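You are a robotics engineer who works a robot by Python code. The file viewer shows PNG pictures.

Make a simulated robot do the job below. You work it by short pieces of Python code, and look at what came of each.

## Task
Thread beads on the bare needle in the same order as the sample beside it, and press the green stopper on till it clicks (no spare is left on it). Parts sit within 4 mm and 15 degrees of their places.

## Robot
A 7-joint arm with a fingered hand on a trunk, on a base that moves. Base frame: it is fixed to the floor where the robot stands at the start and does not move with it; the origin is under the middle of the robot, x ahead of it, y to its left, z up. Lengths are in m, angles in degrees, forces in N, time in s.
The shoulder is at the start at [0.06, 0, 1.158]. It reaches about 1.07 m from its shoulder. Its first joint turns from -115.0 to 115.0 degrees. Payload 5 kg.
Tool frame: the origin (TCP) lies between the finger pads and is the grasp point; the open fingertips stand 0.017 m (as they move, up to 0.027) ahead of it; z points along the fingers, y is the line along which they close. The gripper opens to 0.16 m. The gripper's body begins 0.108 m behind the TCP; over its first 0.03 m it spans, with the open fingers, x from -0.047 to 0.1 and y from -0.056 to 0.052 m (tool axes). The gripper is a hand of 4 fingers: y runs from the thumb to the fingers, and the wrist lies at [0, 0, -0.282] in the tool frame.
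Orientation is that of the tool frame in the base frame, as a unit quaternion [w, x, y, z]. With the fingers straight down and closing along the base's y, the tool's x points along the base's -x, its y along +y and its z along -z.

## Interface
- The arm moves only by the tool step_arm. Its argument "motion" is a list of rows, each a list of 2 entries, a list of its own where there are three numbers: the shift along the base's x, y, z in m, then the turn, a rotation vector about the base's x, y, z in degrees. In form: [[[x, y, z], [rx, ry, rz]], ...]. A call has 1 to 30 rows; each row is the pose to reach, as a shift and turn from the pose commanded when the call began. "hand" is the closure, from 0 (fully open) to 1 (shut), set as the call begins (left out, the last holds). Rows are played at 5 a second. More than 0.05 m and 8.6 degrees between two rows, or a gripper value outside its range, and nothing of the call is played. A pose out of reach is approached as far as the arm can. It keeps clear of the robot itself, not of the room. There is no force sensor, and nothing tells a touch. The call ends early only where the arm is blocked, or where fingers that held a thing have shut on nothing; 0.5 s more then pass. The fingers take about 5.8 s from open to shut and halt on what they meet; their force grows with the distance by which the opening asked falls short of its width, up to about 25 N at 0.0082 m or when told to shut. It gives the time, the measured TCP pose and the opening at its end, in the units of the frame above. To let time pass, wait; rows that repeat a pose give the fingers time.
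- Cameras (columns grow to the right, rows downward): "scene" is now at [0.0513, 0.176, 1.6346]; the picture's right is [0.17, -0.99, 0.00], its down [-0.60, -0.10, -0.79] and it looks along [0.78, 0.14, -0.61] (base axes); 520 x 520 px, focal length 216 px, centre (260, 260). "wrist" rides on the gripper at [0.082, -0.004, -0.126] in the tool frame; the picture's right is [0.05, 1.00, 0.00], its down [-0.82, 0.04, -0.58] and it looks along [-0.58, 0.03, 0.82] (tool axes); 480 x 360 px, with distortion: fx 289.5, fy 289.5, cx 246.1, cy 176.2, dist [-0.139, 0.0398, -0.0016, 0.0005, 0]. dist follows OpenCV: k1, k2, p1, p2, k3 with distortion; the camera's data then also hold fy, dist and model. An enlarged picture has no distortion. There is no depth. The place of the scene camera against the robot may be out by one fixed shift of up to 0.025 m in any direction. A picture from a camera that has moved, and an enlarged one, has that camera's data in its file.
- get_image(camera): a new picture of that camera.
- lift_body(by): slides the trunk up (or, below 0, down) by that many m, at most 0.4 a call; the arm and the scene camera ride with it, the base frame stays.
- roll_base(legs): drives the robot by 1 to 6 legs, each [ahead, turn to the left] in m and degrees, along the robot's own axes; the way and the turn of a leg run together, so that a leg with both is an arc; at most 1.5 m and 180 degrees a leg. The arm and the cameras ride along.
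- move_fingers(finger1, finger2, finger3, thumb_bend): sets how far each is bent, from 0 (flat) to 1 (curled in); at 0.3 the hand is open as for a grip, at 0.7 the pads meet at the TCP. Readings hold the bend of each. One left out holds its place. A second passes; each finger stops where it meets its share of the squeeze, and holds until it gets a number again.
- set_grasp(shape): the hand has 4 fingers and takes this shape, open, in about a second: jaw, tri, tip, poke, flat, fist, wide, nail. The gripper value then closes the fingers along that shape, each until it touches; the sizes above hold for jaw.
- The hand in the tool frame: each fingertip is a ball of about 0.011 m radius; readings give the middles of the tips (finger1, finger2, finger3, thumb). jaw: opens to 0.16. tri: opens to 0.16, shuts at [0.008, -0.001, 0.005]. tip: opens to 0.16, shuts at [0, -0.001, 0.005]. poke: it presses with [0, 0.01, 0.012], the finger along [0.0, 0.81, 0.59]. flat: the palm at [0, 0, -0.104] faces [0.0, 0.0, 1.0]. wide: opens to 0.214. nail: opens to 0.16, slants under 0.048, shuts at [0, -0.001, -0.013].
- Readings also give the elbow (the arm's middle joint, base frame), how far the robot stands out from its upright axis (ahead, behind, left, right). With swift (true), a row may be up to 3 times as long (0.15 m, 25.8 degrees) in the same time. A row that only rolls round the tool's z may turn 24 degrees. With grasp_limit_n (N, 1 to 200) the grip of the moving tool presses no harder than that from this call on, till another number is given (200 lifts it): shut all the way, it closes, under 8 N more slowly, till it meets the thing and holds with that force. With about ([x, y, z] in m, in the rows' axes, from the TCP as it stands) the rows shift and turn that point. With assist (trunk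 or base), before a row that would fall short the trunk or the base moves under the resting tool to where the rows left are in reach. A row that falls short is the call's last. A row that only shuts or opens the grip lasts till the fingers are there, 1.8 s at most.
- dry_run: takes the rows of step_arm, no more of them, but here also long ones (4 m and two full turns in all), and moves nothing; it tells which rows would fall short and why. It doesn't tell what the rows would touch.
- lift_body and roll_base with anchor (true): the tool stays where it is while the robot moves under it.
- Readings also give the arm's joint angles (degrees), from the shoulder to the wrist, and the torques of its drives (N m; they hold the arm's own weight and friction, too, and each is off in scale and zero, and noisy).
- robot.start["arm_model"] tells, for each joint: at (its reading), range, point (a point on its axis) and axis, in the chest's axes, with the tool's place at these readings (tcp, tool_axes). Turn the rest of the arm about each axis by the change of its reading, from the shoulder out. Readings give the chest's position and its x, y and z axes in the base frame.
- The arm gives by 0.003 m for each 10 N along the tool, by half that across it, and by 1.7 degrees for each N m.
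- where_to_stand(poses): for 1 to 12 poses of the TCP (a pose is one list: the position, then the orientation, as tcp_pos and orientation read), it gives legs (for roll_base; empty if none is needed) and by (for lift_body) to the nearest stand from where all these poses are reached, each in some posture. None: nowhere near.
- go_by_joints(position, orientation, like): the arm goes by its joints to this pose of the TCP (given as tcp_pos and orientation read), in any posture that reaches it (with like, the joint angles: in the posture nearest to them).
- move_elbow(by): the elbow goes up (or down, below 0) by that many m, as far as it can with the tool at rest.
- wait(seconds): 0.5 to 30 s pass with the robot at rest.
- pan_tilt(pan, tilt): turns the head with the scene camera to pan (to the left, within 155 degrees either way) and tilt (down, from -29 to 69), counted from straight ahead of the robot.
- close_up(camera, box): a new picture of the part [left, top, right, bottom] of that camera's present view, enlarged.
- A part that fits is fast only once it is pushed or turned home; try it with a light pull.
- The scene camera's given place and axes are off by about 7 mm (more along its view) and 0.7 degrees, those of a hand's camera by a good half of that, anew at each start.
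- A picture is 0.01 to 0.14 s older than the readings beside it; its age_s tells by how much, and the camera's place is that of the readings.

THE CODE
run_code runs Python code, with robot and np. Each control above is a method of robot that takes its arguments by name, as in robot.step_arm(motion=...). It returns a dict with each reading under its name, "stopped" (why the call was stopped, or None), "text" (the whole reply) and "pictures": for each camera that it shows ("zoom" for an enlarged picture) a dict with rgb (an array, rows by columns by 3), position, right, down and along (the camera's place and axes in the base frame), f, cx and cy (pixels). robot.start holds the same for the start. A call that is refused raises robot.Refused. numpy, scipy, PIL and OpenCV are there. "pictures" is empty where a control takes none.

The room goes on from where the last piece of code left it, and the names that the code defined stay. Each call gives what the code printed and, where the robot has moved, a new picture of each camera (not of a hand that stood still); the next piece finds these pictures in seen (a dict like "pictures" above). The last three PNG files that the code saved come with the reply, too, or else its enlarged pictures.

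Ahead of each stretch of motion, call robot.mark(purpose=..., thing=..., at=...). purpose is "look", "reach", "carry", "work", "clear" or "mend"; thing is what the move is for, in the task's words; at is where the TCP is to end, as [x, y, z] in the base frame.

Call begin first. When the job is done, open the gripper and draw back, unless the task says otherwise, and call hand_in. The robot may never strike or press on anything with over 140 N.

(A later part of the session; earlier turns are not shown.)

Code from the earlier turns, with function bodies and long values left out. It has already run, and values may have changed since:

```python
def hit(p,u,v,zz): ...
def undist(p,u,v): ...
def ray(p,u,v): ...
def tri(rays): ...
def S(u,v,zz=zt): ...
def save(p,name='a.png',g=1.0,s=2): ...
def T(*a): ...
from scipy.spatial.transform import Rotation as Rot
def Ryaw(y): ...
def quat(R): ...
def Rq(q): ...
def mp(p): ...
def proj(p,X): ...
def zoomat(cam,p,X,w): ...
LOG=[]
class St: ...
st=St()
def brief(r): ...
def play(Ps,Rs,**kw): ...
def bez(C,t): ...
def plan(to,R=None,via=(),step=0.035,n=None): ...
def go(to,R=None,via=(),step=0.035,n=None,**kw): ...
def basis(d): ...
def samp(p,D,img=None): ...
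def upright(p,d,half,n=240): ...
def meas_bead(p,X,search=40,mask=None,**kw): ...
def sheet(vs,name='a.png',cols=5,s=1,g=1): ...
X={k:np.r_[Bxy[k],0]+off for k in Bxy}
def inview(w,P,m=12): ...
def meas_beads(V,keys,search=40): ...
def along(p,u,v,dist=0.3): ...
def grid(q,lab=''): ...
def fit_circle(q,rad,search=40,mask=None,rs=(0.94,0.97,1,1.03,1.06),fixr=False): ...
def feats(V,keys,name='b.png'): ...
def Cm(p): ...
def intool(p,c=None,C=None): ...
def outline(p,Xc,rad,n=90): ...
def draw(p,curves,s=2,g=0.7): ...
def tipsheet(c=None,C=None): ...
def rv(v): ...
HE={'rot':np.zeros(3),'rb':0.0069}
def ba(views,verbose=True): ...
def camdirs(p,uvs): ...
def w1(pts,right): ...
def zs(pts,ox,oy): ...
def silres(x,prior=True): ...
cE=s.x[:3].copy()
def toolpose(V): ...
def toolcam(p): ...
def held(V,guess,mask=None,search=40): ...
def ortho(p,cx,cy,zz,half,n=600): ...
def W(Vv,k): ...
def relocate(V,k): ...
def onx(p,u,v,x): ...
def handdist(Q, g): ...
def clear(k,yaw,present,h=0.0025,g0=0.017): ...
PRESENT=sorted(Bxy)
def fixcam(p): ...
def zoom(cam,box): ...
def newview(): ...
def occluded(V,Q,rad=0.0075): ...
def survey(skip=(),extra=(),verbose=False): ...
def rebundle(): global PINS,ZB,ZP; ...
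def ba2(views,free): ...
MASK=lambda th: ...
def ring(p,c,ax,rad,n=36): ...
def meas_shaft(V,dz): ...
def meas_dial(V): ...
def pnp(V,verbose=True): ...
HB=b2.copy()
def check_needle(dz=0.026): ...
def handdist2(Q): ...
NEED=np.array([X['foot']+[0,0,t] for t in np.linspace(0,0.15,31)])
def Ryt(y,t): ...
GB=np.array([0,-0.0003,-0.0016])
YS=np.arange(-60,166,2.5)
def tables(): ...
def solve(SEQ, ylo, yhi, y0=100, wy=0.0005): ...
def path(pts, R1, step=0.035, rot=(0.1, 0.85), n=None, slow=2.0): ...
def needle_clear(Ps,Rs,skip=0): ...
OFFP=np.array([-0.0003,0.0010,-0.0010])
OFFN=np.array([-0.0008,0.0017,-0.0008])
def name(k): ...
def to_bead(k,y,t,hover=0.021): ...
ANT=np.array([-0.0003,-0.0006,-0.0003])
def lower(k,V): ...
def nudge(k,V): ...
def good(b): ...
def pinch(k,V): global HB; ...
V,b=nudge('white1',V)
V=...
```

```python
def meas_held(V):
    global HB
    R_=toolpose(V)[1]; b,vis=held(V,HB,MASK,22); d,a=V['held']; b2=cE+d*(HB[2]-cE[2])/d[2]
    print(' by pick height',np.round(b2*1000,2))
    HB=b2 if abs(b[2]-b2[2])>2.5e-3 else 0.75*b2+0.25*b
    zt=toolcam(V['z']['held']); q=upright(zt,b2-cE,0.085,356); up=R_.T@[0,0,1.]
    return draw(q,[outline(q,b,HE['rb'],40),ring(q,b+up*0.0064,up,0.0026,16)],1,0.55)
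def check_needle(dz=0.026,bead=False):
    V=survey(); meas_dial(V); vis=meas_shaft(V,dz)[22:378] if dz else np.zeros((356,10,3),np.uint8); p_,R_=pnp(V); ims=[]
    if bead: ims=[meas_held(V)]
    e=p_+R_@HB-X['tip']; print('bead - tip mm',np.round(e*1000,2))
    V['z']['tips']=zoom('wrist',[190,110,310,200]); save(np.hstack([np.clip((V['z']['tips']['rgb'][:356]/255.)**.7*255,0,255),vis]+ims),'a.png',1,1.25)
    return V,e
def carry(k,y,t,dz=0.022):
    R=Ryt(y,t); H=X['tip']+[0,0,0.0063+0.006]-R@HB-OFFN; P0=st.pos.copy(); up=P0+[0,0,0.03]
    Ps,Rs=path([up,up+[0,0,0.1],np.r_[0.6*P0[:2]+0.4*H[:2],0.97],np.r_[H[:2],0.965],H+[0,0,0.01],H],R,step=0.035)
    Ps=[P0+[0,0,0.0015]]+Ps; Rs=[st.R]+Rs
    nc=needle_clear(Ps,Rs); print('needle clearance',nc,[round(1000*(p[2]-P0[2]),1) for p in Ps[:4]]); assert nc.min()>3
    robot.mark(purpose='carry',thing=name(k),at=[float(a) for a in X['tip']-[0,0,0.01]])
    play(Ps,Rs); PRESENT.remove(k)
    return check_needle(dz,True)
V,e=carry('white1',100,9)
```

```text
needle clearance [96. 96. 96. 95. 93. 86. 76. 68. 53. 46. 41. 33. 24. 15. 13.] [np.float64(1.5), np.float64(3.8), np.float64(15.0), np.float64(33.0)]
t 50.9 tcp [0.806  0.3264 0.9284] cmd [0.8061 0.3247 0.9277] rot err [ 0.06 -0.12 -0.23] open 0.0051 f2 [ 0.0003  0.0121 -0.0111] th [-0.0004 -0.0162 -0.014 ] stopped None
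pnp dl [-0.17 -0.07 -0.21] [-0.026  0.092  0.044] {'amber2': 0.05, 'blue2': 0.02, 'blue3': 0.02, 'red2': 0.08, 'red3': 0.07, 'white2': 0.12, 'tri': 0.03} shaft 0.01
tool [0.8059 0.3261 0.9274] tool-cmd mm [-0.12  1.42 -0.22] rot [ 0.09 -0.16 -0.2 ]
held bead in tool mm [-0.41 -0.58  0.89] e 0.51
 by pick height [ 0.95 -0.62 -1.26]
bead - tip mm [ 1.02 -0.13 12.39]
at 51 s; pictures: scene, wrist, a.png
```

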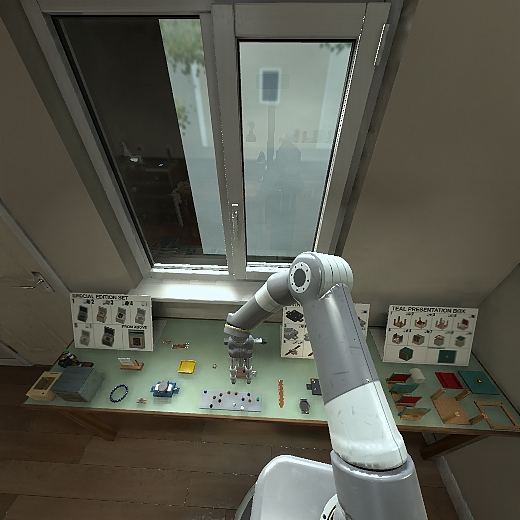

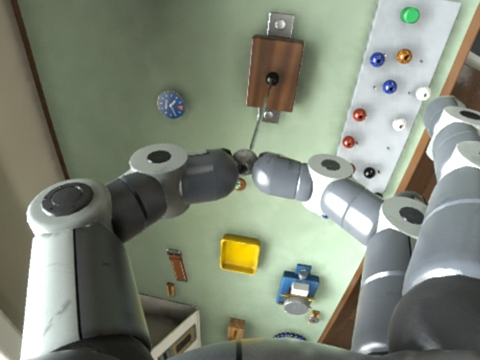

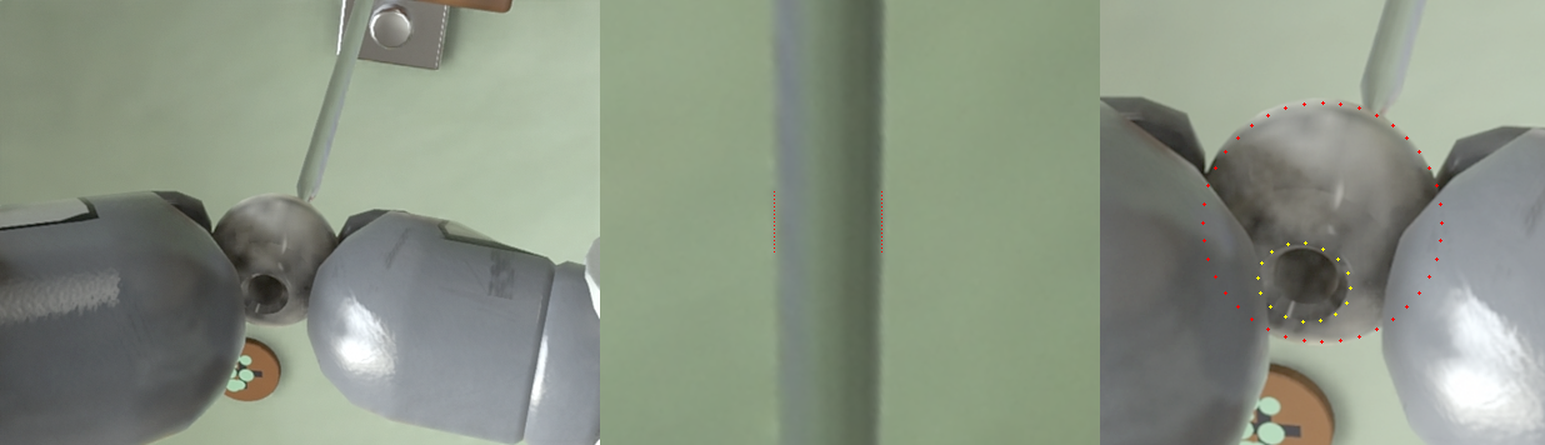

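```python
HB=np.array([0.00105,-0.00062,-0.0013]); p_,R_=toolpose(V); e=p_+R_@HB-X['tip']
def thread(e,depth=0.009,dz=0.028):
    for i in range(3):
        d=np.array([0,0,0.0073])-e
        play([st.pos+d*[1,1,0.55],st.pos+d] if abs(d[2])>0.002 else [st.pos+d],[st.R]*(2 if abs(d[2])>0.002 else 1))
        V,e=check_needle(dz)
        if np.hypot(*e[:2])<0.0011: break
    else: return V,e
    P0=st.pos-e*[0.8,0.8,0]; L=e[2]+depth
    play([P0-[0,0,L*a] for a in (0.1,0.3,0.57,0.83,1)],[st.R]*5); print(st.r['joint torques'],LOG[-2][2]['joint torques'])
    return check_needle(0)
V,e=thread(e)
```

```text
t 51.6 tcp [0.8069 0.3255 0.9237] cmd [0.8051 0.3253 0.922 ] rot err [ 0.24 -0.26 -0.3 ] open 0.0051 f2 [ 0.0003  0.0121 -0.0111] th [-0.0004 -0.0162 -0.014 ] stopped None
pnp dl [-1.4   0.08 -0.4 ] [-0.022  0.026  0.025] {'amber2': 0.03, 'blue2': 0.07, 'blue3': 0.01, 'red2': 0.07, 'red3': 0.05, 'white2': 0.07, 'tri': 0.02} shaft -0.00
tool [0.8053 0.3272 0.9215] tool-cmd mm [ 0.2   1.89 -0.55] rot [ 0.09 -0.18 -0.2 ]
bead - tip mm [0.32 0.48 6.98]
t 52.9 tcp [0.8051 0.3252 0.907 ] cmd [0.8048 0.3249 0.906 ] rot err [ 0.16 -0.19 -0.38] open 0.0048 f2 [ 0.0003  0.0121 -0.0111] th [-0.0004 -0.0162 -0.014 ] stopped None
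[-0.94, -25.48, 6.8, -4.73, -0.17, -0.12, 0.1] [-0.44, -25.4, 6.92, -5.34, -0.14, -0.11, 0.11]
pnp dl [-2.8   0.44  0.03] [ 0.006  0.062 -0.014] {'amber2': 0.02, 'blue2': 0.03, 'blue3': 0.02, 'red2': 0.02, 'red3': 0.04, 'tri': 0.01} shaft 0.00
tool [0.8039 0.3261 0.9062] tool-cmd mm [-0.89  1.18  0.2 ] rot [ 0.11 -0.22 -0.24]
bead - tip mm [-1.02 -0.61 -8.26]
at 53 s; pictures: scene, wrist, a.png
```

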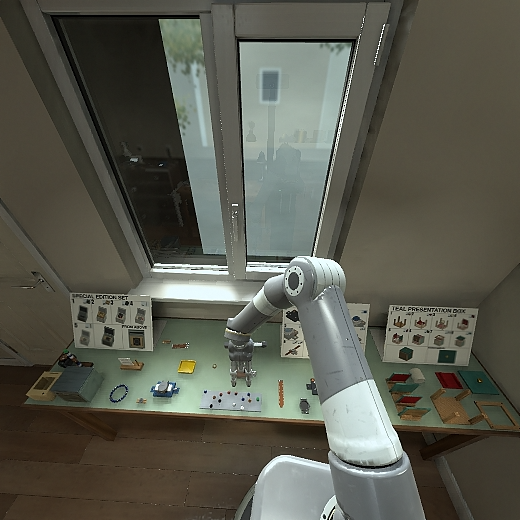

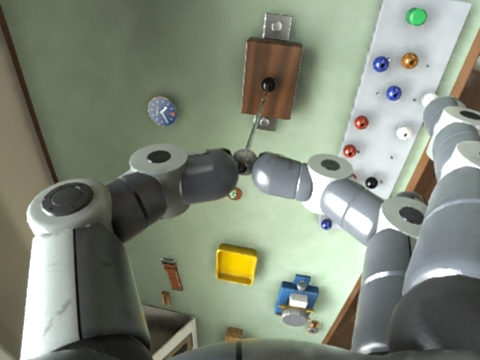

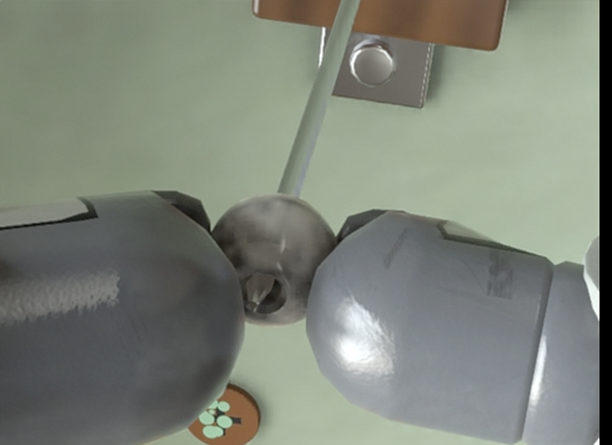

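```python
NT=[1]
def release(k):
    robot.mark(purpose='clear',thing=name(k),at=[float(a) for a in X['tip']+[0,0,0.011]])
    play([st.pos],[st.R],hand=0.9); NT[0]+=1
    w=fixcam(robot.get_image(camera='wrist')['pictures']['wrist'])
    Q=X['foot']+[0,0,(NT[0]-0.5)*0.0125]; z=zoomat('wrist',w,Q,110); save(z,'c.png',0.7,1.2)
    d,a,e,vis=meas_bead(z,Q,25); t=(Q-w['position'])[:2]@d[:2]/(d[:2]@d[:2])
    print('bead',NT[0],'height over the block mm %.1f'%(1000*(w['position'][2]+t*d[2]-X['foot'][2])),'fit',round(e,2))
def fetch(k,y,t):
    V=to_bead(k,y,t)
    assert k in V['obs']
    V,b=lower(k,V)
    for i in range(2):
        if not good(b): V,b=nudge(k,V)
    if good(b): V=pinch(k,V)
    else: print('NOT PINCHED')
    return V
ANT=np.zeros(3); OFFP=np.array([0.0002,0.0013,0.0]); OFFN=np.array([-0.0005,0.0016,-0.0005])
release('white1')
V=fetch('blue1',62,-5)
```

```text
t 54.4 tcp [0.8052 0.3251 0.9073] cmd [0.8048 0.3249 0.906 ] rot err [ 0.08 -0.27 -0.32] open 0.0154 f2 [-0.0007  0.0182 -0.0109] th [-0.0002 -0.0206 -0.0141] stopped None
bead 2 height over the block mm 20.3 fit 0.19
needle clearance [  7.  13.  22.  39.  59.  76.  92.  97. 104. 106. 105. 105. 105.]
t 57.4 tcp [0.6914 0.4768 0.7813] cmd [0.691  0.4759 0.7811] rot err [-0.17 -0.03 -0.03] open 0.0154 f2 [-0.0007  0.0182 -0.0109] th [-0.0002 -0.0206 -0.0141] stopped None
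pnp dl [-0.47 -0.78 -0.06] [-0.014  0.012 -0.03 ] {'amber1': 0.04, 'black2': 0.04, 'blue1': 0.02} shaft 0.00
tool [0.6906 0.4771 0.7816] tool-cmd mm [-0.46  1.25  0.54] rot [-0.16 -0.14  0.11]
bead in tool [-0.3787 -2.6708 19.816 ]
t 58.4 tcp [0.6917 0.4755 0.7612] cmd [0.6917 0.4759 0.7595] rot err [-0.17 -0.03 -0.03] open 0.0154 f2 [-0.0007  0.0182 -0.0109] th [-0.0002 -0.0206 -0.0141] stopped None
pnp dl [ 0.16 -0.3  -0.53] [-0.006 -0.002 -0.012] {'amber1': 0.01, 'black2': 0.03, 'red1': 0.02} shaft 0.00
tool [0.6925 0.4761 0.7598] tool-cmd mm [0.79 0.12 0.26] rot [-0.18 -0.08  0.03]
bead in tool [-0.4098  1.3582 -1.7353] [-0.47, -27.81, 8.35, -4.17, 0.06, -0.1, 0.03] [-0.72, -27.65, 8.93, -4.23, 0.12, -0.07, 0.05]
t 59.1 tcp [0.6918 0.4766 0.7613] cmd [0.6904 0.4771 0.7598] rot err [-0.2  -0.19  0.07] open 0.0154 f2 [-0.0007  0.0182 -0.0109] th [-0.0002 -0.0206 -0.0141] stopped None
pnp dl [-0.08 -0.79 -0.13] [-0.011  0.004 -0.023] {'amber1': 0.02, 'black2': 0.04, 'red1': 0.03} shaft 0.00
tool [0.6909 0.4771 0.7604] tool-cmd mm [0.47 0.05 0.58] rot [-0.12 -0.1   0.08]
bead in tool [-0.2184 -0.5779 -1.3092] [-0.72, -27.6, 8.01, -4.34, 0.12, -0.17, 0.1]
t 60.2 tcp [0.6917 0.4767 0.7613] cmd [0.6904 0.4771 0.7598] rot err [-0.2  -0.19  0.07] open 0.0053 f2 [ 0.0009  0.012  -0.0115] th [ 0.0002 -0.0165 -0.0135] stopped None
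[-0.4, -27.12, 8.68, -4.25, 0.18, -0.07, 0.08]
pnp dl [-0.11 -0.73 -0.05] [-0.01   0.004 -0.02 ] {'amber1': 0.02, 'black2': 0.04, 'red1': 0.02} shaft 0.00
tool [0.6909 0.4772 0.7604] tool-cmd mm [0.44 0.1  0.65] rot [-0.13 -0.1   0.08]
bead in tool (as it stood) [-0.189  -0.633  -1.2464]
at 60 s; pictures: scene, wrist, c.png, a.png
```

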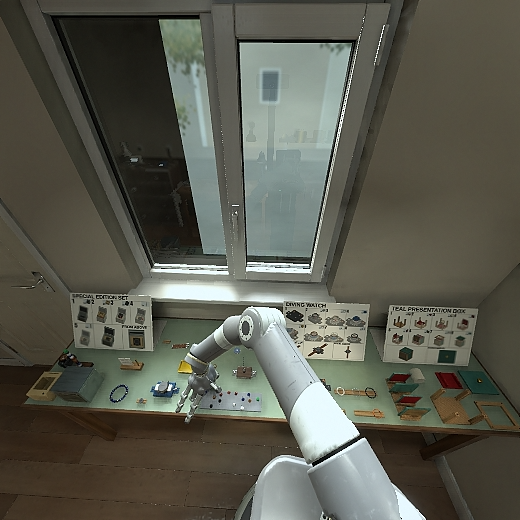

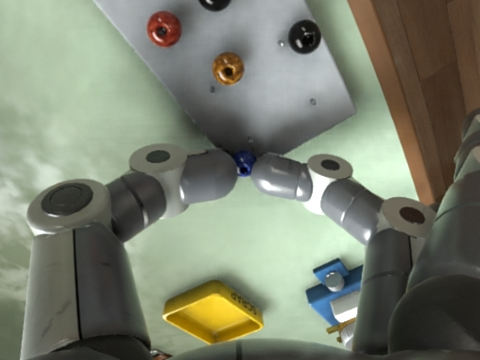

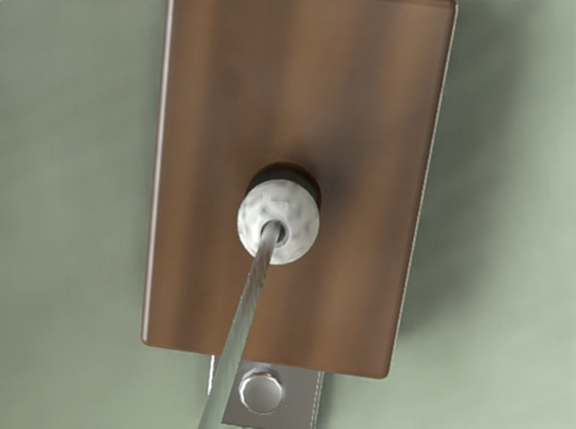

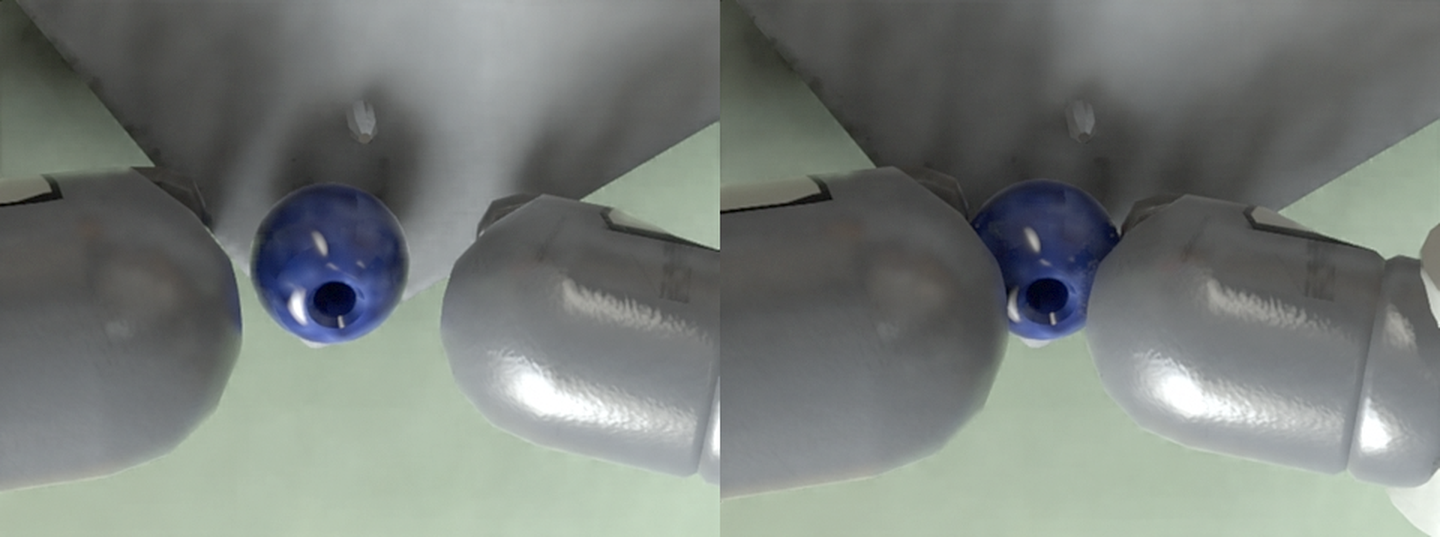

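```python
def meas_held(V):
    global HB
    R_=toolpose(V)[1]; b,vis=held(V,HB,MASK,22); d,a=V['held']; b2=cE+d*(HB[2]-cE[2])/d[2]
    print(' by pick height',np.round(b2*1000,2))
    HB=b2 if abs(b[2]-b2[2])>1.2e-3 else 0.7*b2+0.3*b
    zt=toolcam(V['z']['held']); q=upright(zt,b2-cE,0.085,356); up=R_.T@[0,0,1.]
    return draw(q,[outline(q,b,HE['rb'],40),ring(q,b+up*0.0064,up,0.0026,16)],1,0.55)
V,e=carry('blue1',98,-5)
```

```text
needle clearance [106. 106. 106. 107. 107. 105.  99.  91.  84.  73.  58.  49.  36.  28.  21.  14.  12.] [np.float64(1.5), np.float64(3.2), np.float64(12.6), np.float64(28.0)]
t 64.1 tcp [0.8082 0.3247 0.93  ] cmd [0.8053 0.3238 0.9275] rot err [ 0.2  -0.11  0.03] open 0.0045 f2 [ 0.      0.0119 -0.011 ] th [ 0.0002 -0.0165 -0.0135] stopped None
pnp dl [-0.09  0.23  0.19] [-0.013  0.105  0.008] {'amber2': 0.04, 'blue2': 0.03, 'blue3': 0.0, 'red2': 0.03, 'red3': 0.06, 'white2': 0.15, 'white3': 0.04, 'tri': 0.01} shaft 0.01
tool [0.8065 0.3253 0.9277] tool-cmd mm [1.15 1.45 0.23] rot [ 0.18 -0.13  0.15]
held bead in tool mm [ 1.07 -1.15 -2.24] e 0.10
 by pick height [ 0.44 -1.14 -1.25]
bead - tip mm [ 2.28 -0.88 13.28]
at 64 s; pictures: scene, wrist, a.png
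```

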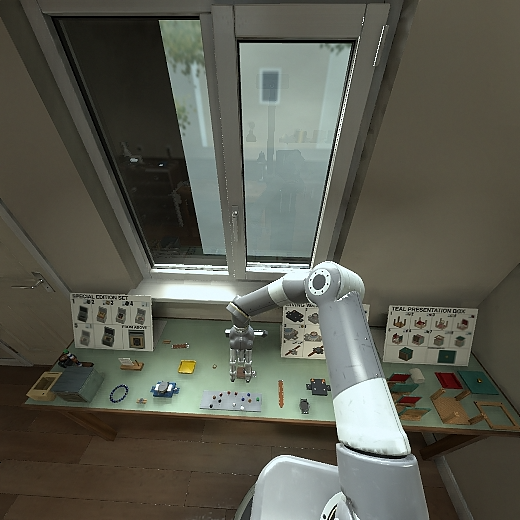

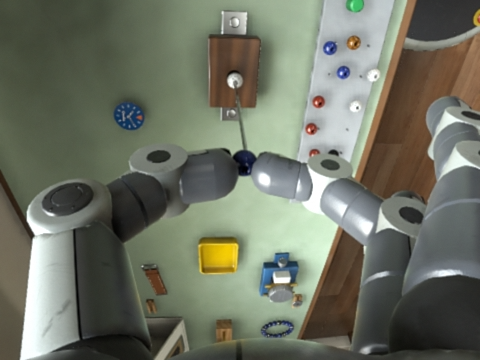

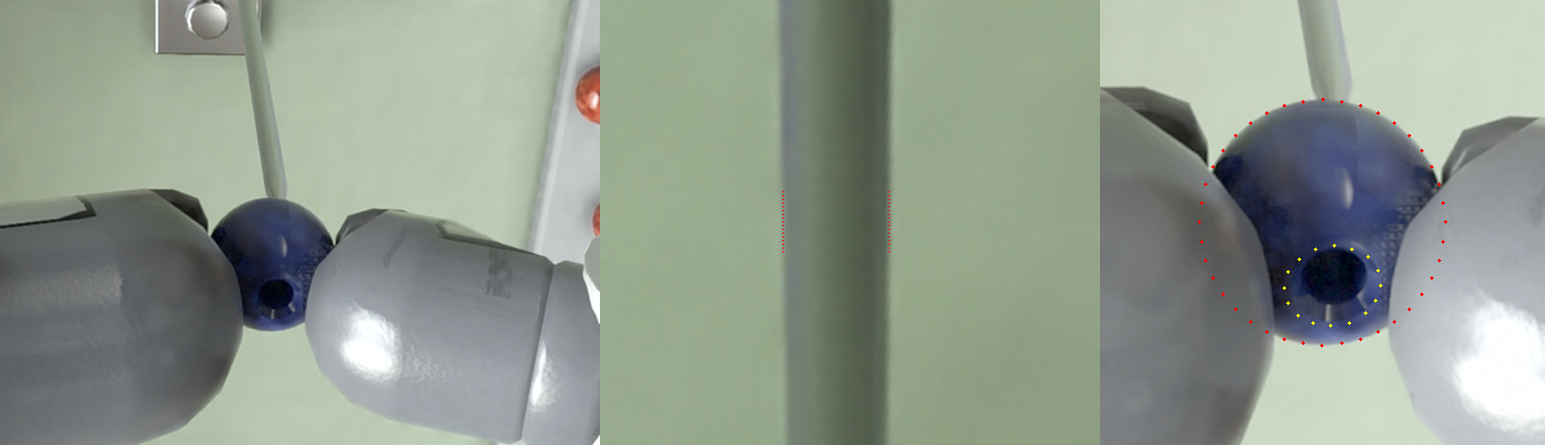

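```python
V,e=thread(e)
CB,CP,CN=tables(); SEQ=['black','red','amber','red','white','blue','white','black','stop']
solve(SEQ,-60,165); solve(SEQ,20,165)
for k in ('black2','black3'):
    for t in (0,-5,5):
        print(k,t,[(float(y),round(float(min(CB[k,y,t].values())),1),round(float(CP[k,y,t]),1),round(float(CN[k,y,t]))) for y in YS if min(min(CB[k,y,t].values()),CP[k,y,t]+1,CN[k,y,t])>2 and y>-10])
```

```text
t 64.9 tcp [0.8047 0.3258 0.9233] cmd [0.803  0.3247 0.9215] rot err [ 0.19 -0.11 -0.06] open 0.0045 f2 [ 0.      0.0119 -0.011 ] th [ 0.0002 -0.0165 -0.0135] stopped None
pnp dl [ 0.22  0.7  -0.47] [-0.024  0.201  0.02 ] {'amber2': 0.04, 'blue2': 0.03, 'blue3': 0.03, 'red2': 0.07, 'red3': 0.01, 'white2': 0.09, 'white3': 0.08, 'tri': 0.02} shaft 0.02
tool [0.8031 0.3278 0.9218] tool-cmd mm [0.11 3.05 0.28] rot [ 0.13 -0.13  0.1 ]
bead - tip mm [-1.03  1.59  7.35]
t 65.4 tcp [0.8059 0.3232 0.9232] cmd [0.8041 0.3231 0.9214] rot err [ 0.19 -0.11 -0.06] open 0.0045 f2 [ 0.      0.0119 -0.011 ] th [ 0.0002 -0.0165 -0.0135] stopped None
pnp dl [ 1.26  0.22 -0.9 ] [-0.051  0.117  0.058] {'amber2': 0.07, 'blue2': 0.05, 'blue3': 0.03, 'red2': 0.08, 'red3': 0.04, 'white2': 0.11, 'white3': 0.04, 'tri': 0.02} shaft 0.02
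tool [0.805  0.3252 0.9214] tool-cmd mm [ 0.95  2.07 -0.04] rot [ 0.18 -0.15  0.1 ]
bead - tip mm [ 0.84 -0.98  6.98]
t 66.1 tcp [0.8039 0.3251 0.9241] cmd [0.8032 0.3241 0.9218] rot err [ 0.19 -0.11 -0.06] open 0.0045 f2 [ 0.      0.0119 -0.011 ] th [ 0.0002 -0.0165 -0.0135] stopped None
pnp dl [-0.54  0.74 -0.28] [0.015 0.08  0.034] {'amber2': 0.04, 'blue2': 0.04, 'blue3': 0.01, 'red2': 0.02, 'red3': 0.02, 'white2': 0.1, 'white3': 0.02, 'tri': 0.02} shaft 0.00
tool [0.8031 0.3257 0.9221] tool-cmd mm [-0.12  1.64  0.35] rot [ 0.1  -0.15  0.11]
bead - tip mm [-1.08 -0.43  7.69]
1.45 (('black3', 20.0, -5, 3.3, 3.6, 15), ('red1', 100.0, 0, 9.0, 5.4, 21), ('amber2', 62.5, -8, 1.4, 2.3, 22), ('red3', 135.0, -5, 3.3, 1.5, 3), ('white2', 100.0, 0, 8.3, 4.3, 38), ('blue2', -17.5, -5, 4.4, 1.9, 8), ('white3', 50.0, 0, 5.8, 2.1, 13), ('black2', -7.5, -5, 9.0, 5.6, 15), ('stop', 5.0, -8, 5.7, 3.6, 14))
1.58 (('black3', 20.0, -5, 3.3, 3.6, 15), ('red1', 100.0, 0, 9.0, 5.4, 21), ('amber2', 62.5, -8, 1.4, 2.3, 22), ('red3', 135.0, -5, 3.3, 1.5, 3), ('white3', 50.0, 0, 5.8, 2.1, 13), ('blue3', 80.0, 0, 2.5, 0.8, 8), ('white2', 100.0, 0, 8.3, 4.3, 38), ('black2', 162.5, 0, 9.0, 2.7, 5), ('stop', 147.5, -5, 9.0, 4.1, 15))
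black2 0 [(-7.5, 10.2, 4.7, 5), (-5.0, 8.8, 4.8, 5), (-2.5, 7.5, 4.7, 5), (0.0, 6.1, 4.6, 5), (2.5, 4.7, 4.3, 5), (5.0, 3.3, 3.9, 5), (147.5, 12.0, 1.1, 9), (150.0, 12.7, 1.5, 7), (152.5, 13.3, 1.9, 6), (155.0, 13.9, 2.1, 5), (157.5, 11.9, 2.3, 5), (160.0, 7.7, 2.5, 5), (162.5, 3.5, 2.7, 5)]
black2 -5 [(-7.5, 9.5, 5.6, 15), (-5.0, 8.1, 5.0, 15), (-2.5, 6.7, 4.3, 15), (0.0, 5.3, 3.8, 15), (2.5, 3.8, 3.6, 15), (5.0, 2.4, 3.5, 15), (150.0, 12.2, 1.3, 16), (152.5, 12.9, 1.4, 15), (155.0, 13.6, 1.1, 15), (157.5, 12.0, 1.4, 15), (160.0, 7.7, 1.3, 15)]
black2 5 [(147.5, 12.6, 1.3, 2)]
black3 0 []
black3 -5 [(15.0, 2.0, 5.1, 15), (17.5, 3.0, 4.8, 15), (20.0, 3.3, 3.6, 15), (22.5, 3.2, 2.8, 15), (25.0, 2.0, 2.5, 15)]
black3 5 []
at 66 s; pictures: scene, wrist, a.png
```

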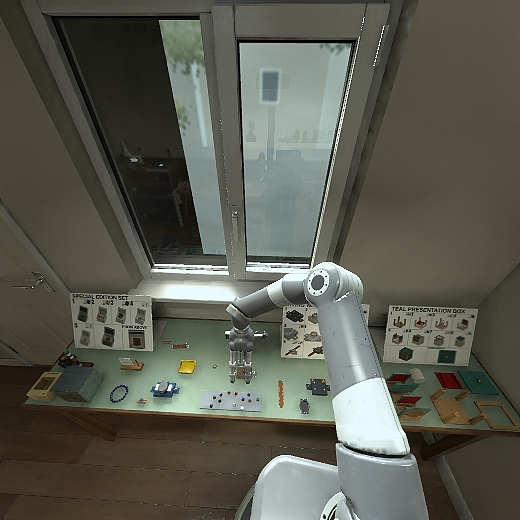

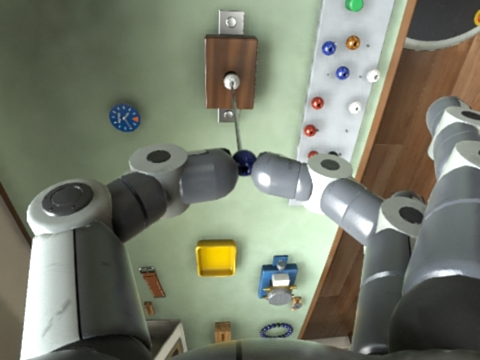

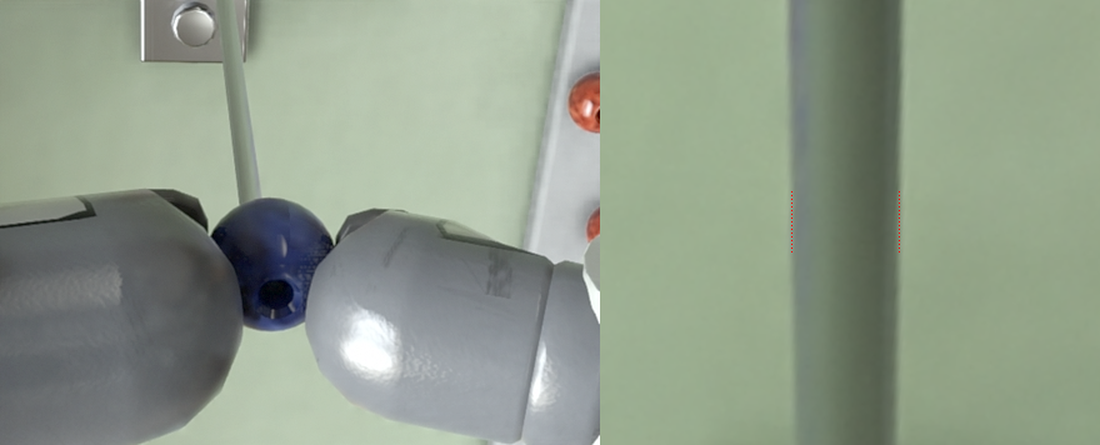

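```python
def insert(e,depth=0.009,g=0.5):
    P0=st.pos-e*[g,g,0]; L=e[2]+depth
    play([P0-[0,0,L*a] for a in (0.1,0.3,0.57,0.83,1)],[st.R]*5); print(st.r['joint torques'],LOG[-2][2]['joint torques'])
    return check_needle(0)
def thread(e,depth=0.009,dz=0.028):
    for i in range(3):
        g=0.65 if i==0 else 0.45
        d=(np.array([0,0,0.0073])-e)*[g,g,1 if i==0 else 0.5]
        play([st.pos+d*[1,1,0.55],st.pos+d] if abs(d[2])>0.002 else [st.pos+d],[st.R]*(2 if abs(d[2])>0.002 else 1))
        V,e=check_needle(dz)
        if np.hypot(*e[:2])<0.0014: return insert(e,depth)
    print('NOT INSERTED'); return V,e
V,e=insert(e)
```

```text
t 67.5 tcp [0.8042 0.3257 0.9069] cmd [0.8038 0.3243 0.9051] rot err [ 0.19 -0.11 -0.06] open 0.0043 f2 [ 0.      0.0119 -0.011 ] th [-0.0005 -0.0162 -0.0137] stopped None
[-1.71, -24.42, 10.05, -3.64, 0.55, 0.27, 0.14] [-0.06, -25.75, 10.41, -5.01, 0.21, 0.2, 0.04]
pnp dl [ 0.28 -0.34 -0.87] [-0.026  0.027  0.032] {'amber2': 0.06, 'blue2': 0.03, 'blue3': 0.05, 'red2': 0.03, 'red3': 0.06, 'white2': 0.1, 'white3': 0.04, 'tri': 0.02} shaft 0.00
tool [0.8031 0.3259 0.9049] tool-cmd mm [-0.69  1.63 -0.15] rot [ 0.18 -0.2   0.09]
bead - tip mm [-1.1  -0.23 -9.5 ]
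at 67 s; pictures: scene, wrist, a.png
```

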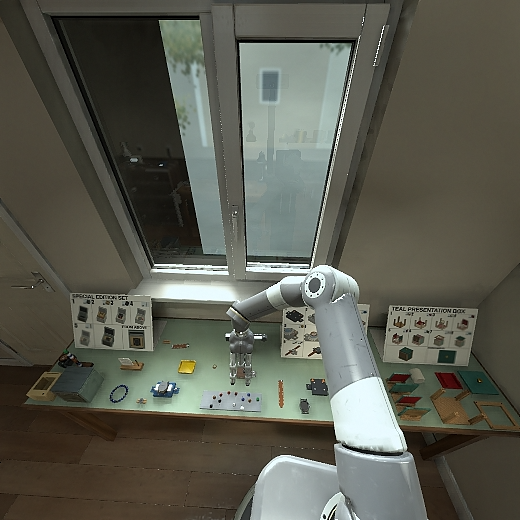

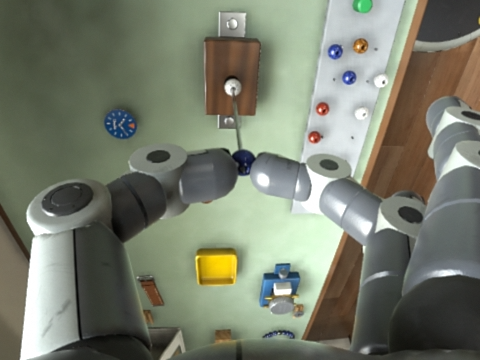

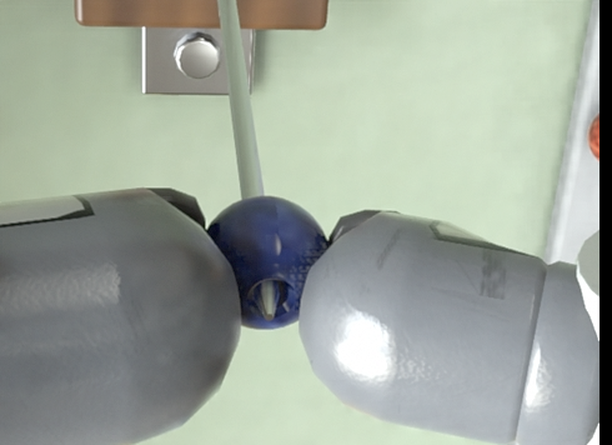

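```python
ANT=np.array([0.0007,-0.0008,0.0])
def nudge(k,V):
    p_,R_=toolpose(V); e=(X[k]-R_@GB-p_)*[0.6,0.6,0.85]
    play([st.pos+e],[st.R])
    V=survey(skip=[k]); p_,R_=pnp(V); b=R_.T@(X[k]-p_); print('bead in tool',b*1000,st.r['joint torques'])
    V['z']['tips']=zoom('wrist',[190,120,310,210]); save(V['z']['tips'],'a.png',0.7,1.5)
    return V,b
def good(b): e=(b-GB)*1000; return abs(e[0])<1.1 and abs(e[1])<1.5 and -1.1<e[2]<0.8
GB=np.array([-0.0002,-0.0006,-0.0017])
release('blue1')
V=to_bead('black3',20,-5)
```

```text
t 69.0 tcp [0.8041 0.3245 0.9053] cmd [0.8038 0.3243 0.9051] rot err [ 0.19 -0.11 -0.06] open 0.0157 f2 [-0.0004  0.0188 -0.0123] th [ 0.0004 -0.0202 -0.013 ] stopped None
bead 3 height over the block mm 38.7 fit 0.19
needle clearance [ 7.  8.  9. 13. 19. 26. 32. 32. 36. 42. 43. 49. 60. 72. 81. 83. 81. 79. 78. 78. 78.]
t 73.5 tcp [0.668  0.4039 0.7833] cmd [0.6681 0.4017 0.7811] rot err [-0.21 -0.09 -0.28] open 0.0159 f2 [-0.0004  0.0188 -0.0123] th [ 0.0004 -0.0202 -0.013 ] stopped None
pnp dl [-1.14 -0.77 -0.3 ] [0.036 0.044 0.009] {'black2': 0.06, 'black3': 0.02, 'blue2': 0.07, 'blue3': 0.04, 'white2': 0.13, 'white3': 0.02} shaft 0.00
tool [0.668  0.4035 0.7816] tool-cmd mm [-0.04  1.87  0.55] rot [-0.3  -0.16 -0.11]
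bead in tool [-0.2206 -2.975  19.7336]
at 74 s; pictures: scene, wrist, c.png
```

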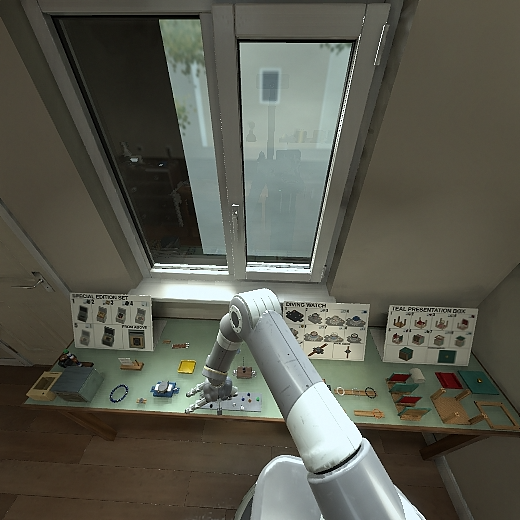

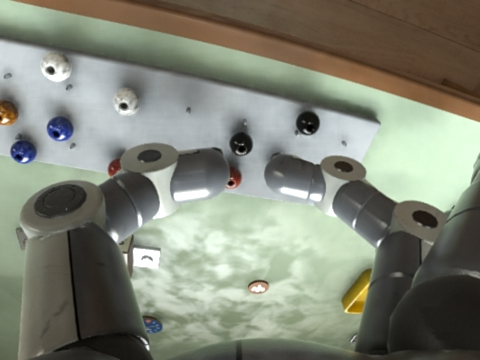

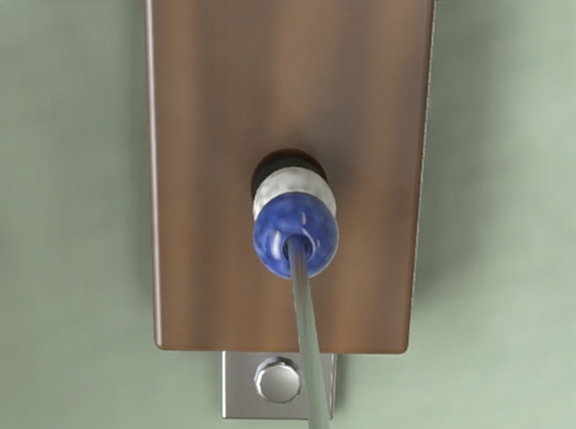

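```python
def grab(k,V):
    assert k in V['obs']
    V,b=lower(k,V)
    for i in range(2):
        if not good(b): V,b=nudge(k,V)
    if good(b): V=pinch(k,V)
    else: print('NOT PINCHED')
    return V
def scene_needle(nm='c.png',s=1.3):
    Sc=robot.get_image(camera='scene')['pictures']['scene']; z=zoomat('scene',Sc,[0.808,0.331,0.85],36); save(z,nm,0.8,s); return z
scene_needle()
V=grab('black3',V)
```

```text
t 74.8 tcp [0.6689 0.4022 0.7596] cmd [0.6676 0.4019 0.7595] rot err [-0.21 -0.09 -0.28] open 0.0159 f2 [-0.0004  0.0188 -0.0123] th [ 0.0004 -0.0202 -0.013 ] stopped None
pnp dl [-1.06 -0.59 -0.84] [ 0.036  0.044 -0.012] {'black2': 0.04, 'blue2': 0.09, 'white2': 0.09, 'white3': 0.02} shaft 0.00
tool [0.6679 0.4024 0.7596] tool-cmd mm [0.32 0.52 0.11] rot [-0.13 -0.19 -0.08]
bead in tool [-0.7061 -0.1645 -2.1031] [-0.54, -26.29, 5.29, -3.94, 0.13, -0.13, 0.03] [-0.48, -25.4, 5.33, -4.08, 0.03, -0.35, 0.05]
t 76.1 tcp [0.6683 0.4021 0.7608] cmd [0.6676 0.4019 0.7595] rot err [-0.19 -0.2  -0.29] open 0.0051 f2 [ 0.0001  0.0138 -0.0118] th [ 0.0003 -0.0164 -0.0141] stopped None
[-0.14, -25.56, 5.35, -3.13, 0.02, -0.32, 0.1]
pnp dl [-0.99 -0.86 -0.09] [ 0.003  0.027 -0.027] {'blue2': 0.06, 'white2': 0.09, 'white3': 0.08} shaft 0.00
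tool [0.6681 0.4027 0.7601] tool-cmd mm [0.51 0.81 0.57] rot [-0.19 -0.22 -0.01]
bead in tool (as it stood) [-0.4198 -0.4111 -1.6679]
at 76 s; pictures: scene, wrist, c.png, a.png
```

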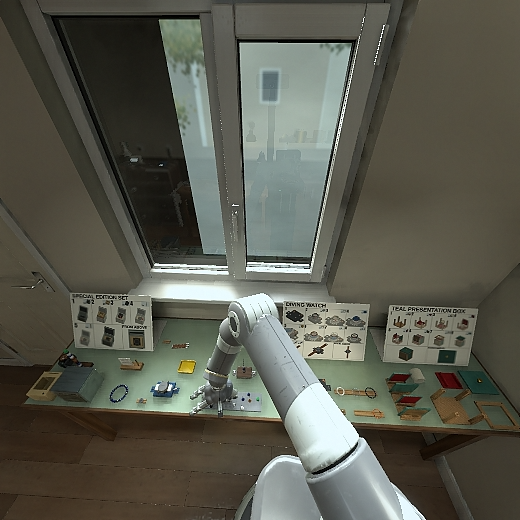

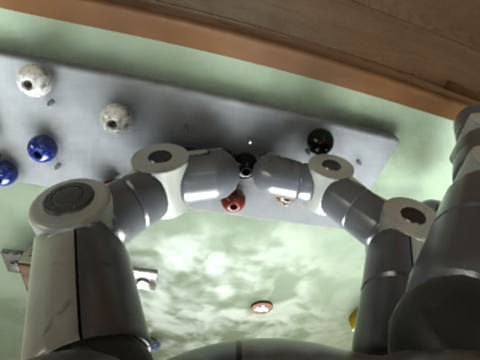

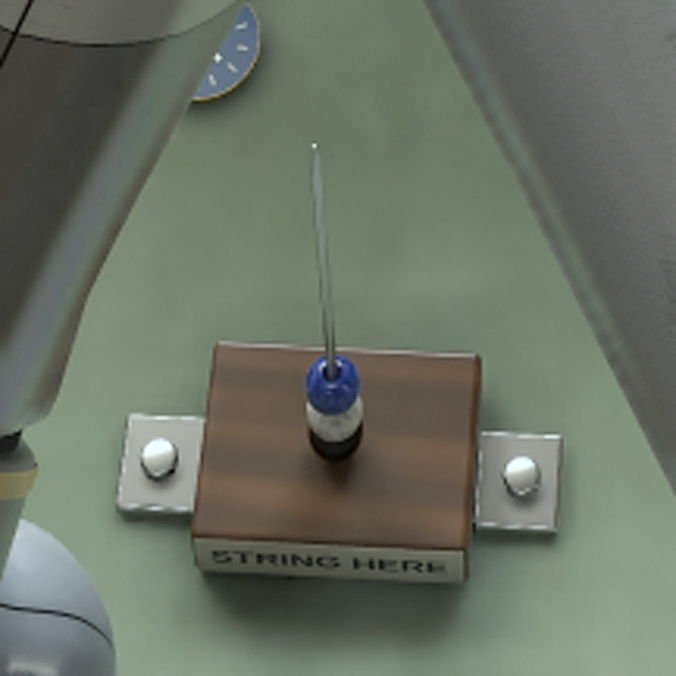

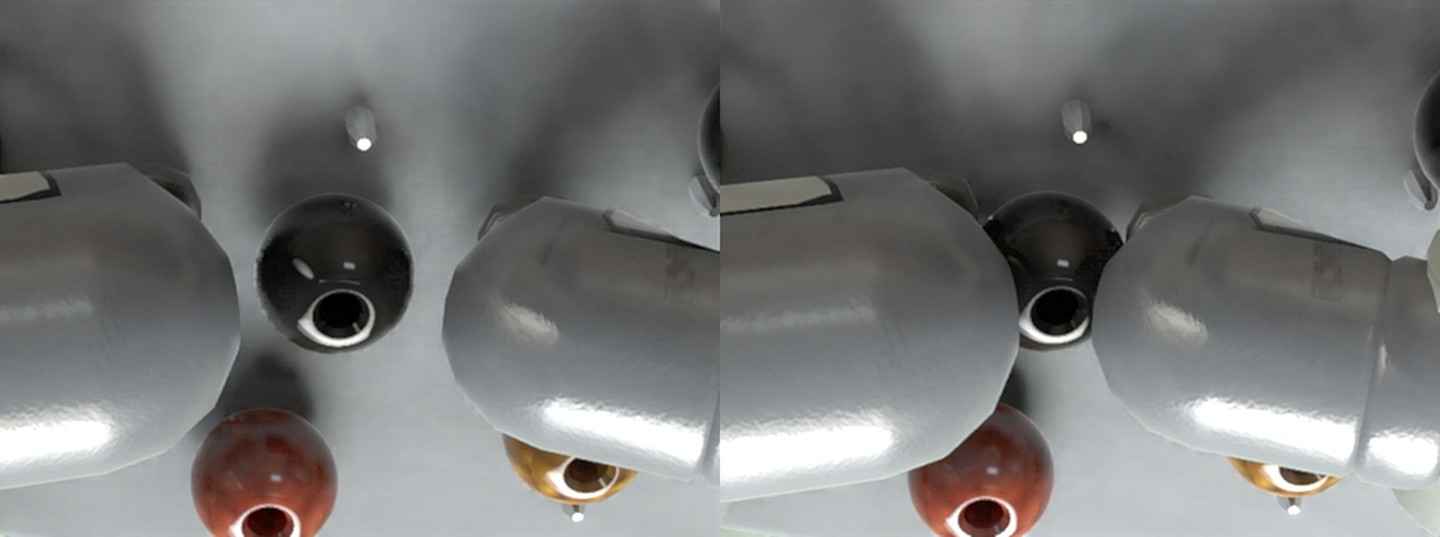

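```python
OFFI=np.array([-0.0009,0.0016,0])
def aim(V,e,g):
    # commanded xy for the way down: between the offset just measured and the one seen after earlier descents
    p_,R_=toolpose(V); off=p_-V['cmd']; return (st.pos-e+(off-OFFI)*g)[:2]
def insert(V,e,depth=0.0085):
    P0=np.r_[aim(V,e,0.55),st.pos[2]]; L=e[2]+depth
    play([P0-[0,0,L*a] for a in (0.1,0.3,0.57,0.83,1)],[st.R]*5); print(st.r['joint torques'],LOG[-2][2]['joint torques'])
    return check_needle(0)
def thread(V,e,depth=0.0085,dz=0.028):
    for i in range(3):
        d=np.r_[aim(V,e,0.45)-st.pos[:2],0.0073-e[2]] if i==0 else (np.array([0,0,0.0073])-e)*0.45
        play([st.pos+d*[1,1,0.55],st.pos+d] if abs(d[2])>0.002 else [st.pos+d],[st.R]*(2 if abs(d[2])>0.002 else 1))
        V,e=check_needle(dz)
        if np.hypot(*e[:2])<0.0014: return insert(V,e,depth)
    print('NOT INSERTED'); return V,e
OFFN=np.array([-0.0001,0.0016,-0.0002])
V,e=carry('black3',98,-5)
```

```text
needle clearance [77. 77. 78. 78. 79. 80. 81. 71. 58. 44. 38. 39. 35. 34. 36. 33. 28. 23. 17. 13. 12.] [np.float64(1.5), np.float64(1.9), np.float64(7.5), np.float64(16.7)]
t 80.8 tcp [0.8066 0.3243 0.9284] cmd [0.8051 0.3236 0.9267] rot err [ 0.03 -0.29 -0.37] open 0.0048 f2 [ 0.0001  0.0138 -0.0118] th [ 0.0003 -0.0164 -0.0141] stopped None
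pnp dl [-1.02  0.18 -1.03] [-0.039  0.106 -0.028] {'amber2': 0.02, 'blue2': 0.03, 'blue3': 0.04, 'red2': 0.06, 'red3': 0.02, 'white2': 0.1, 'white3': 0.03, 'tri': 0.02} shaft 0.00
tool [0.8043 0.3264 0.9269] tool-cmd mm [-0.83  2.81  0.16] rot [-0.   -0.21 -0.29]
held bead in tool mm [ 0.07 -0.6  -2.55] e 0.07
 by pick height [-0.5  -0.58 -1.67]
bead - tip mm [-0.53  1.14 12.91]
at 81 s; pictures: scene, wrist, a.png
```

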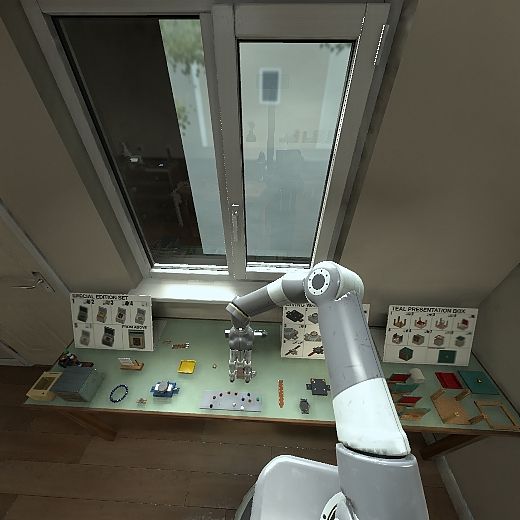

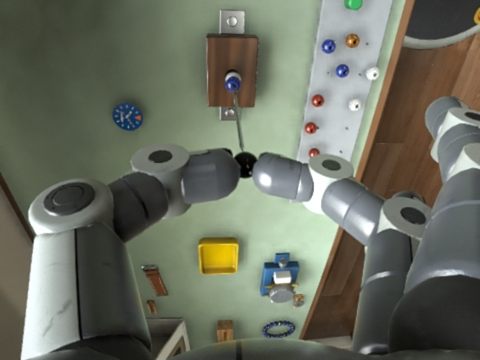

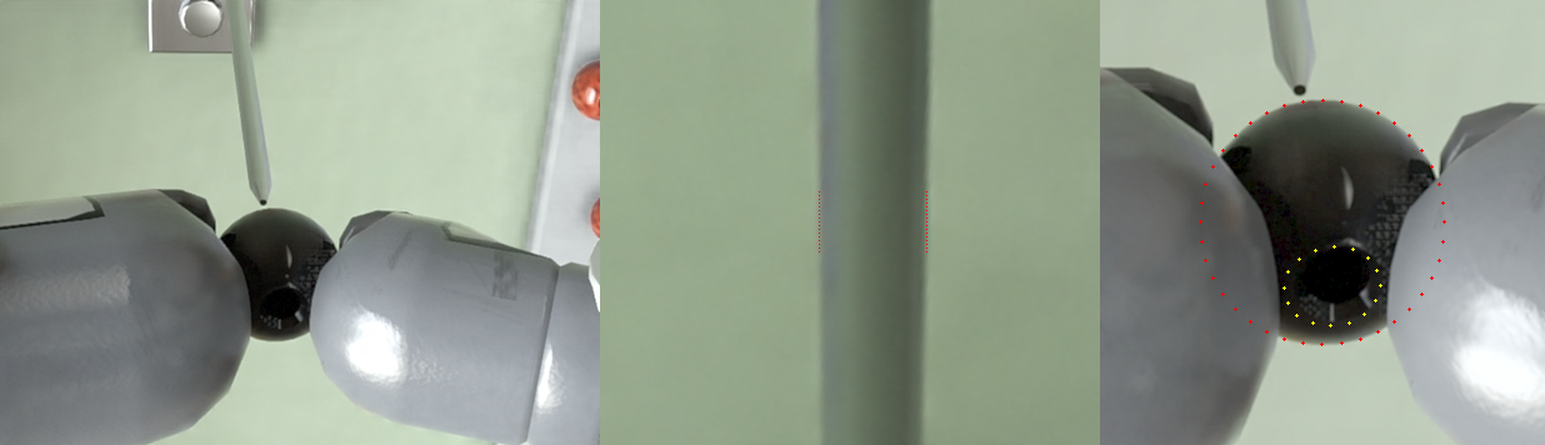

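```python
V,e=thread(V,e)
```

```text
t 81.7 tcp [0.8062 0.3235 0.9232] cmd [0.8057 0.323  0.9211] rot err [ 0.03 -0.29 -0.37] open 0.0048 f2 [ 0.0001  0.0138 -0.0118] th [ 0.0003 -0.0164 -0.0141] stopped None
pnp dl [ 0.85  0.19 -0.5 ] [-0.026  0.076 -0.012] {'amber2': 0.08, 'blue2': 0.05, 'blue3': 0.03, 'red2': 0.05, 'red3': 0.02, 'white2': 0.08, 'white3': 0.05, 'tri': 0.02} shaft 0.02
tool [0.8056 0.3252 0.9208] tool-cmd mm [-0.08  2.2  -0.34] rot [ 0.03 -0.21 -0.31]
bead - tip mm [ 0.78 -0.07  6.8 ]
t 82.9 tcp [0.8048 0.3239 0.907 ] cmd [0.8054 0.3234 0.9058] rot err [-0.06 -0.21 -0.37] open 0.0045 f2 [ 0.0001  0.0138 -0.0118] th [ 0.0002 -0.0159 -0.0138] stopped None
[-0.29, -26.26, 10.14, -4.4, 0.27, -0.02, 0.03] [-0.88, -25.26, 9.78, -5.13, 0.27, 0.22, 0.04]
pnp dl [-0.85  1.24  0.06] [0.027 0.061 0.022] {'amber2': 0.01, 'blue2': 0.06, 'blue3': 0.02, 'red2': 0.06, 'red3': 0.06, 'white2': 0.1, 'white3': 0.03, 'tri': 0.0} shaft 0.00
tool [0.8046 0.3251 0.9057] tool-cmd mm [-0.75  1.68 -0.15] rot [ 0.05 -0.18 -0.29]
bead - tip mm [-0.22 -0.19 -8.31]
at 83 s; pictures: scene, wrist, a.png
```

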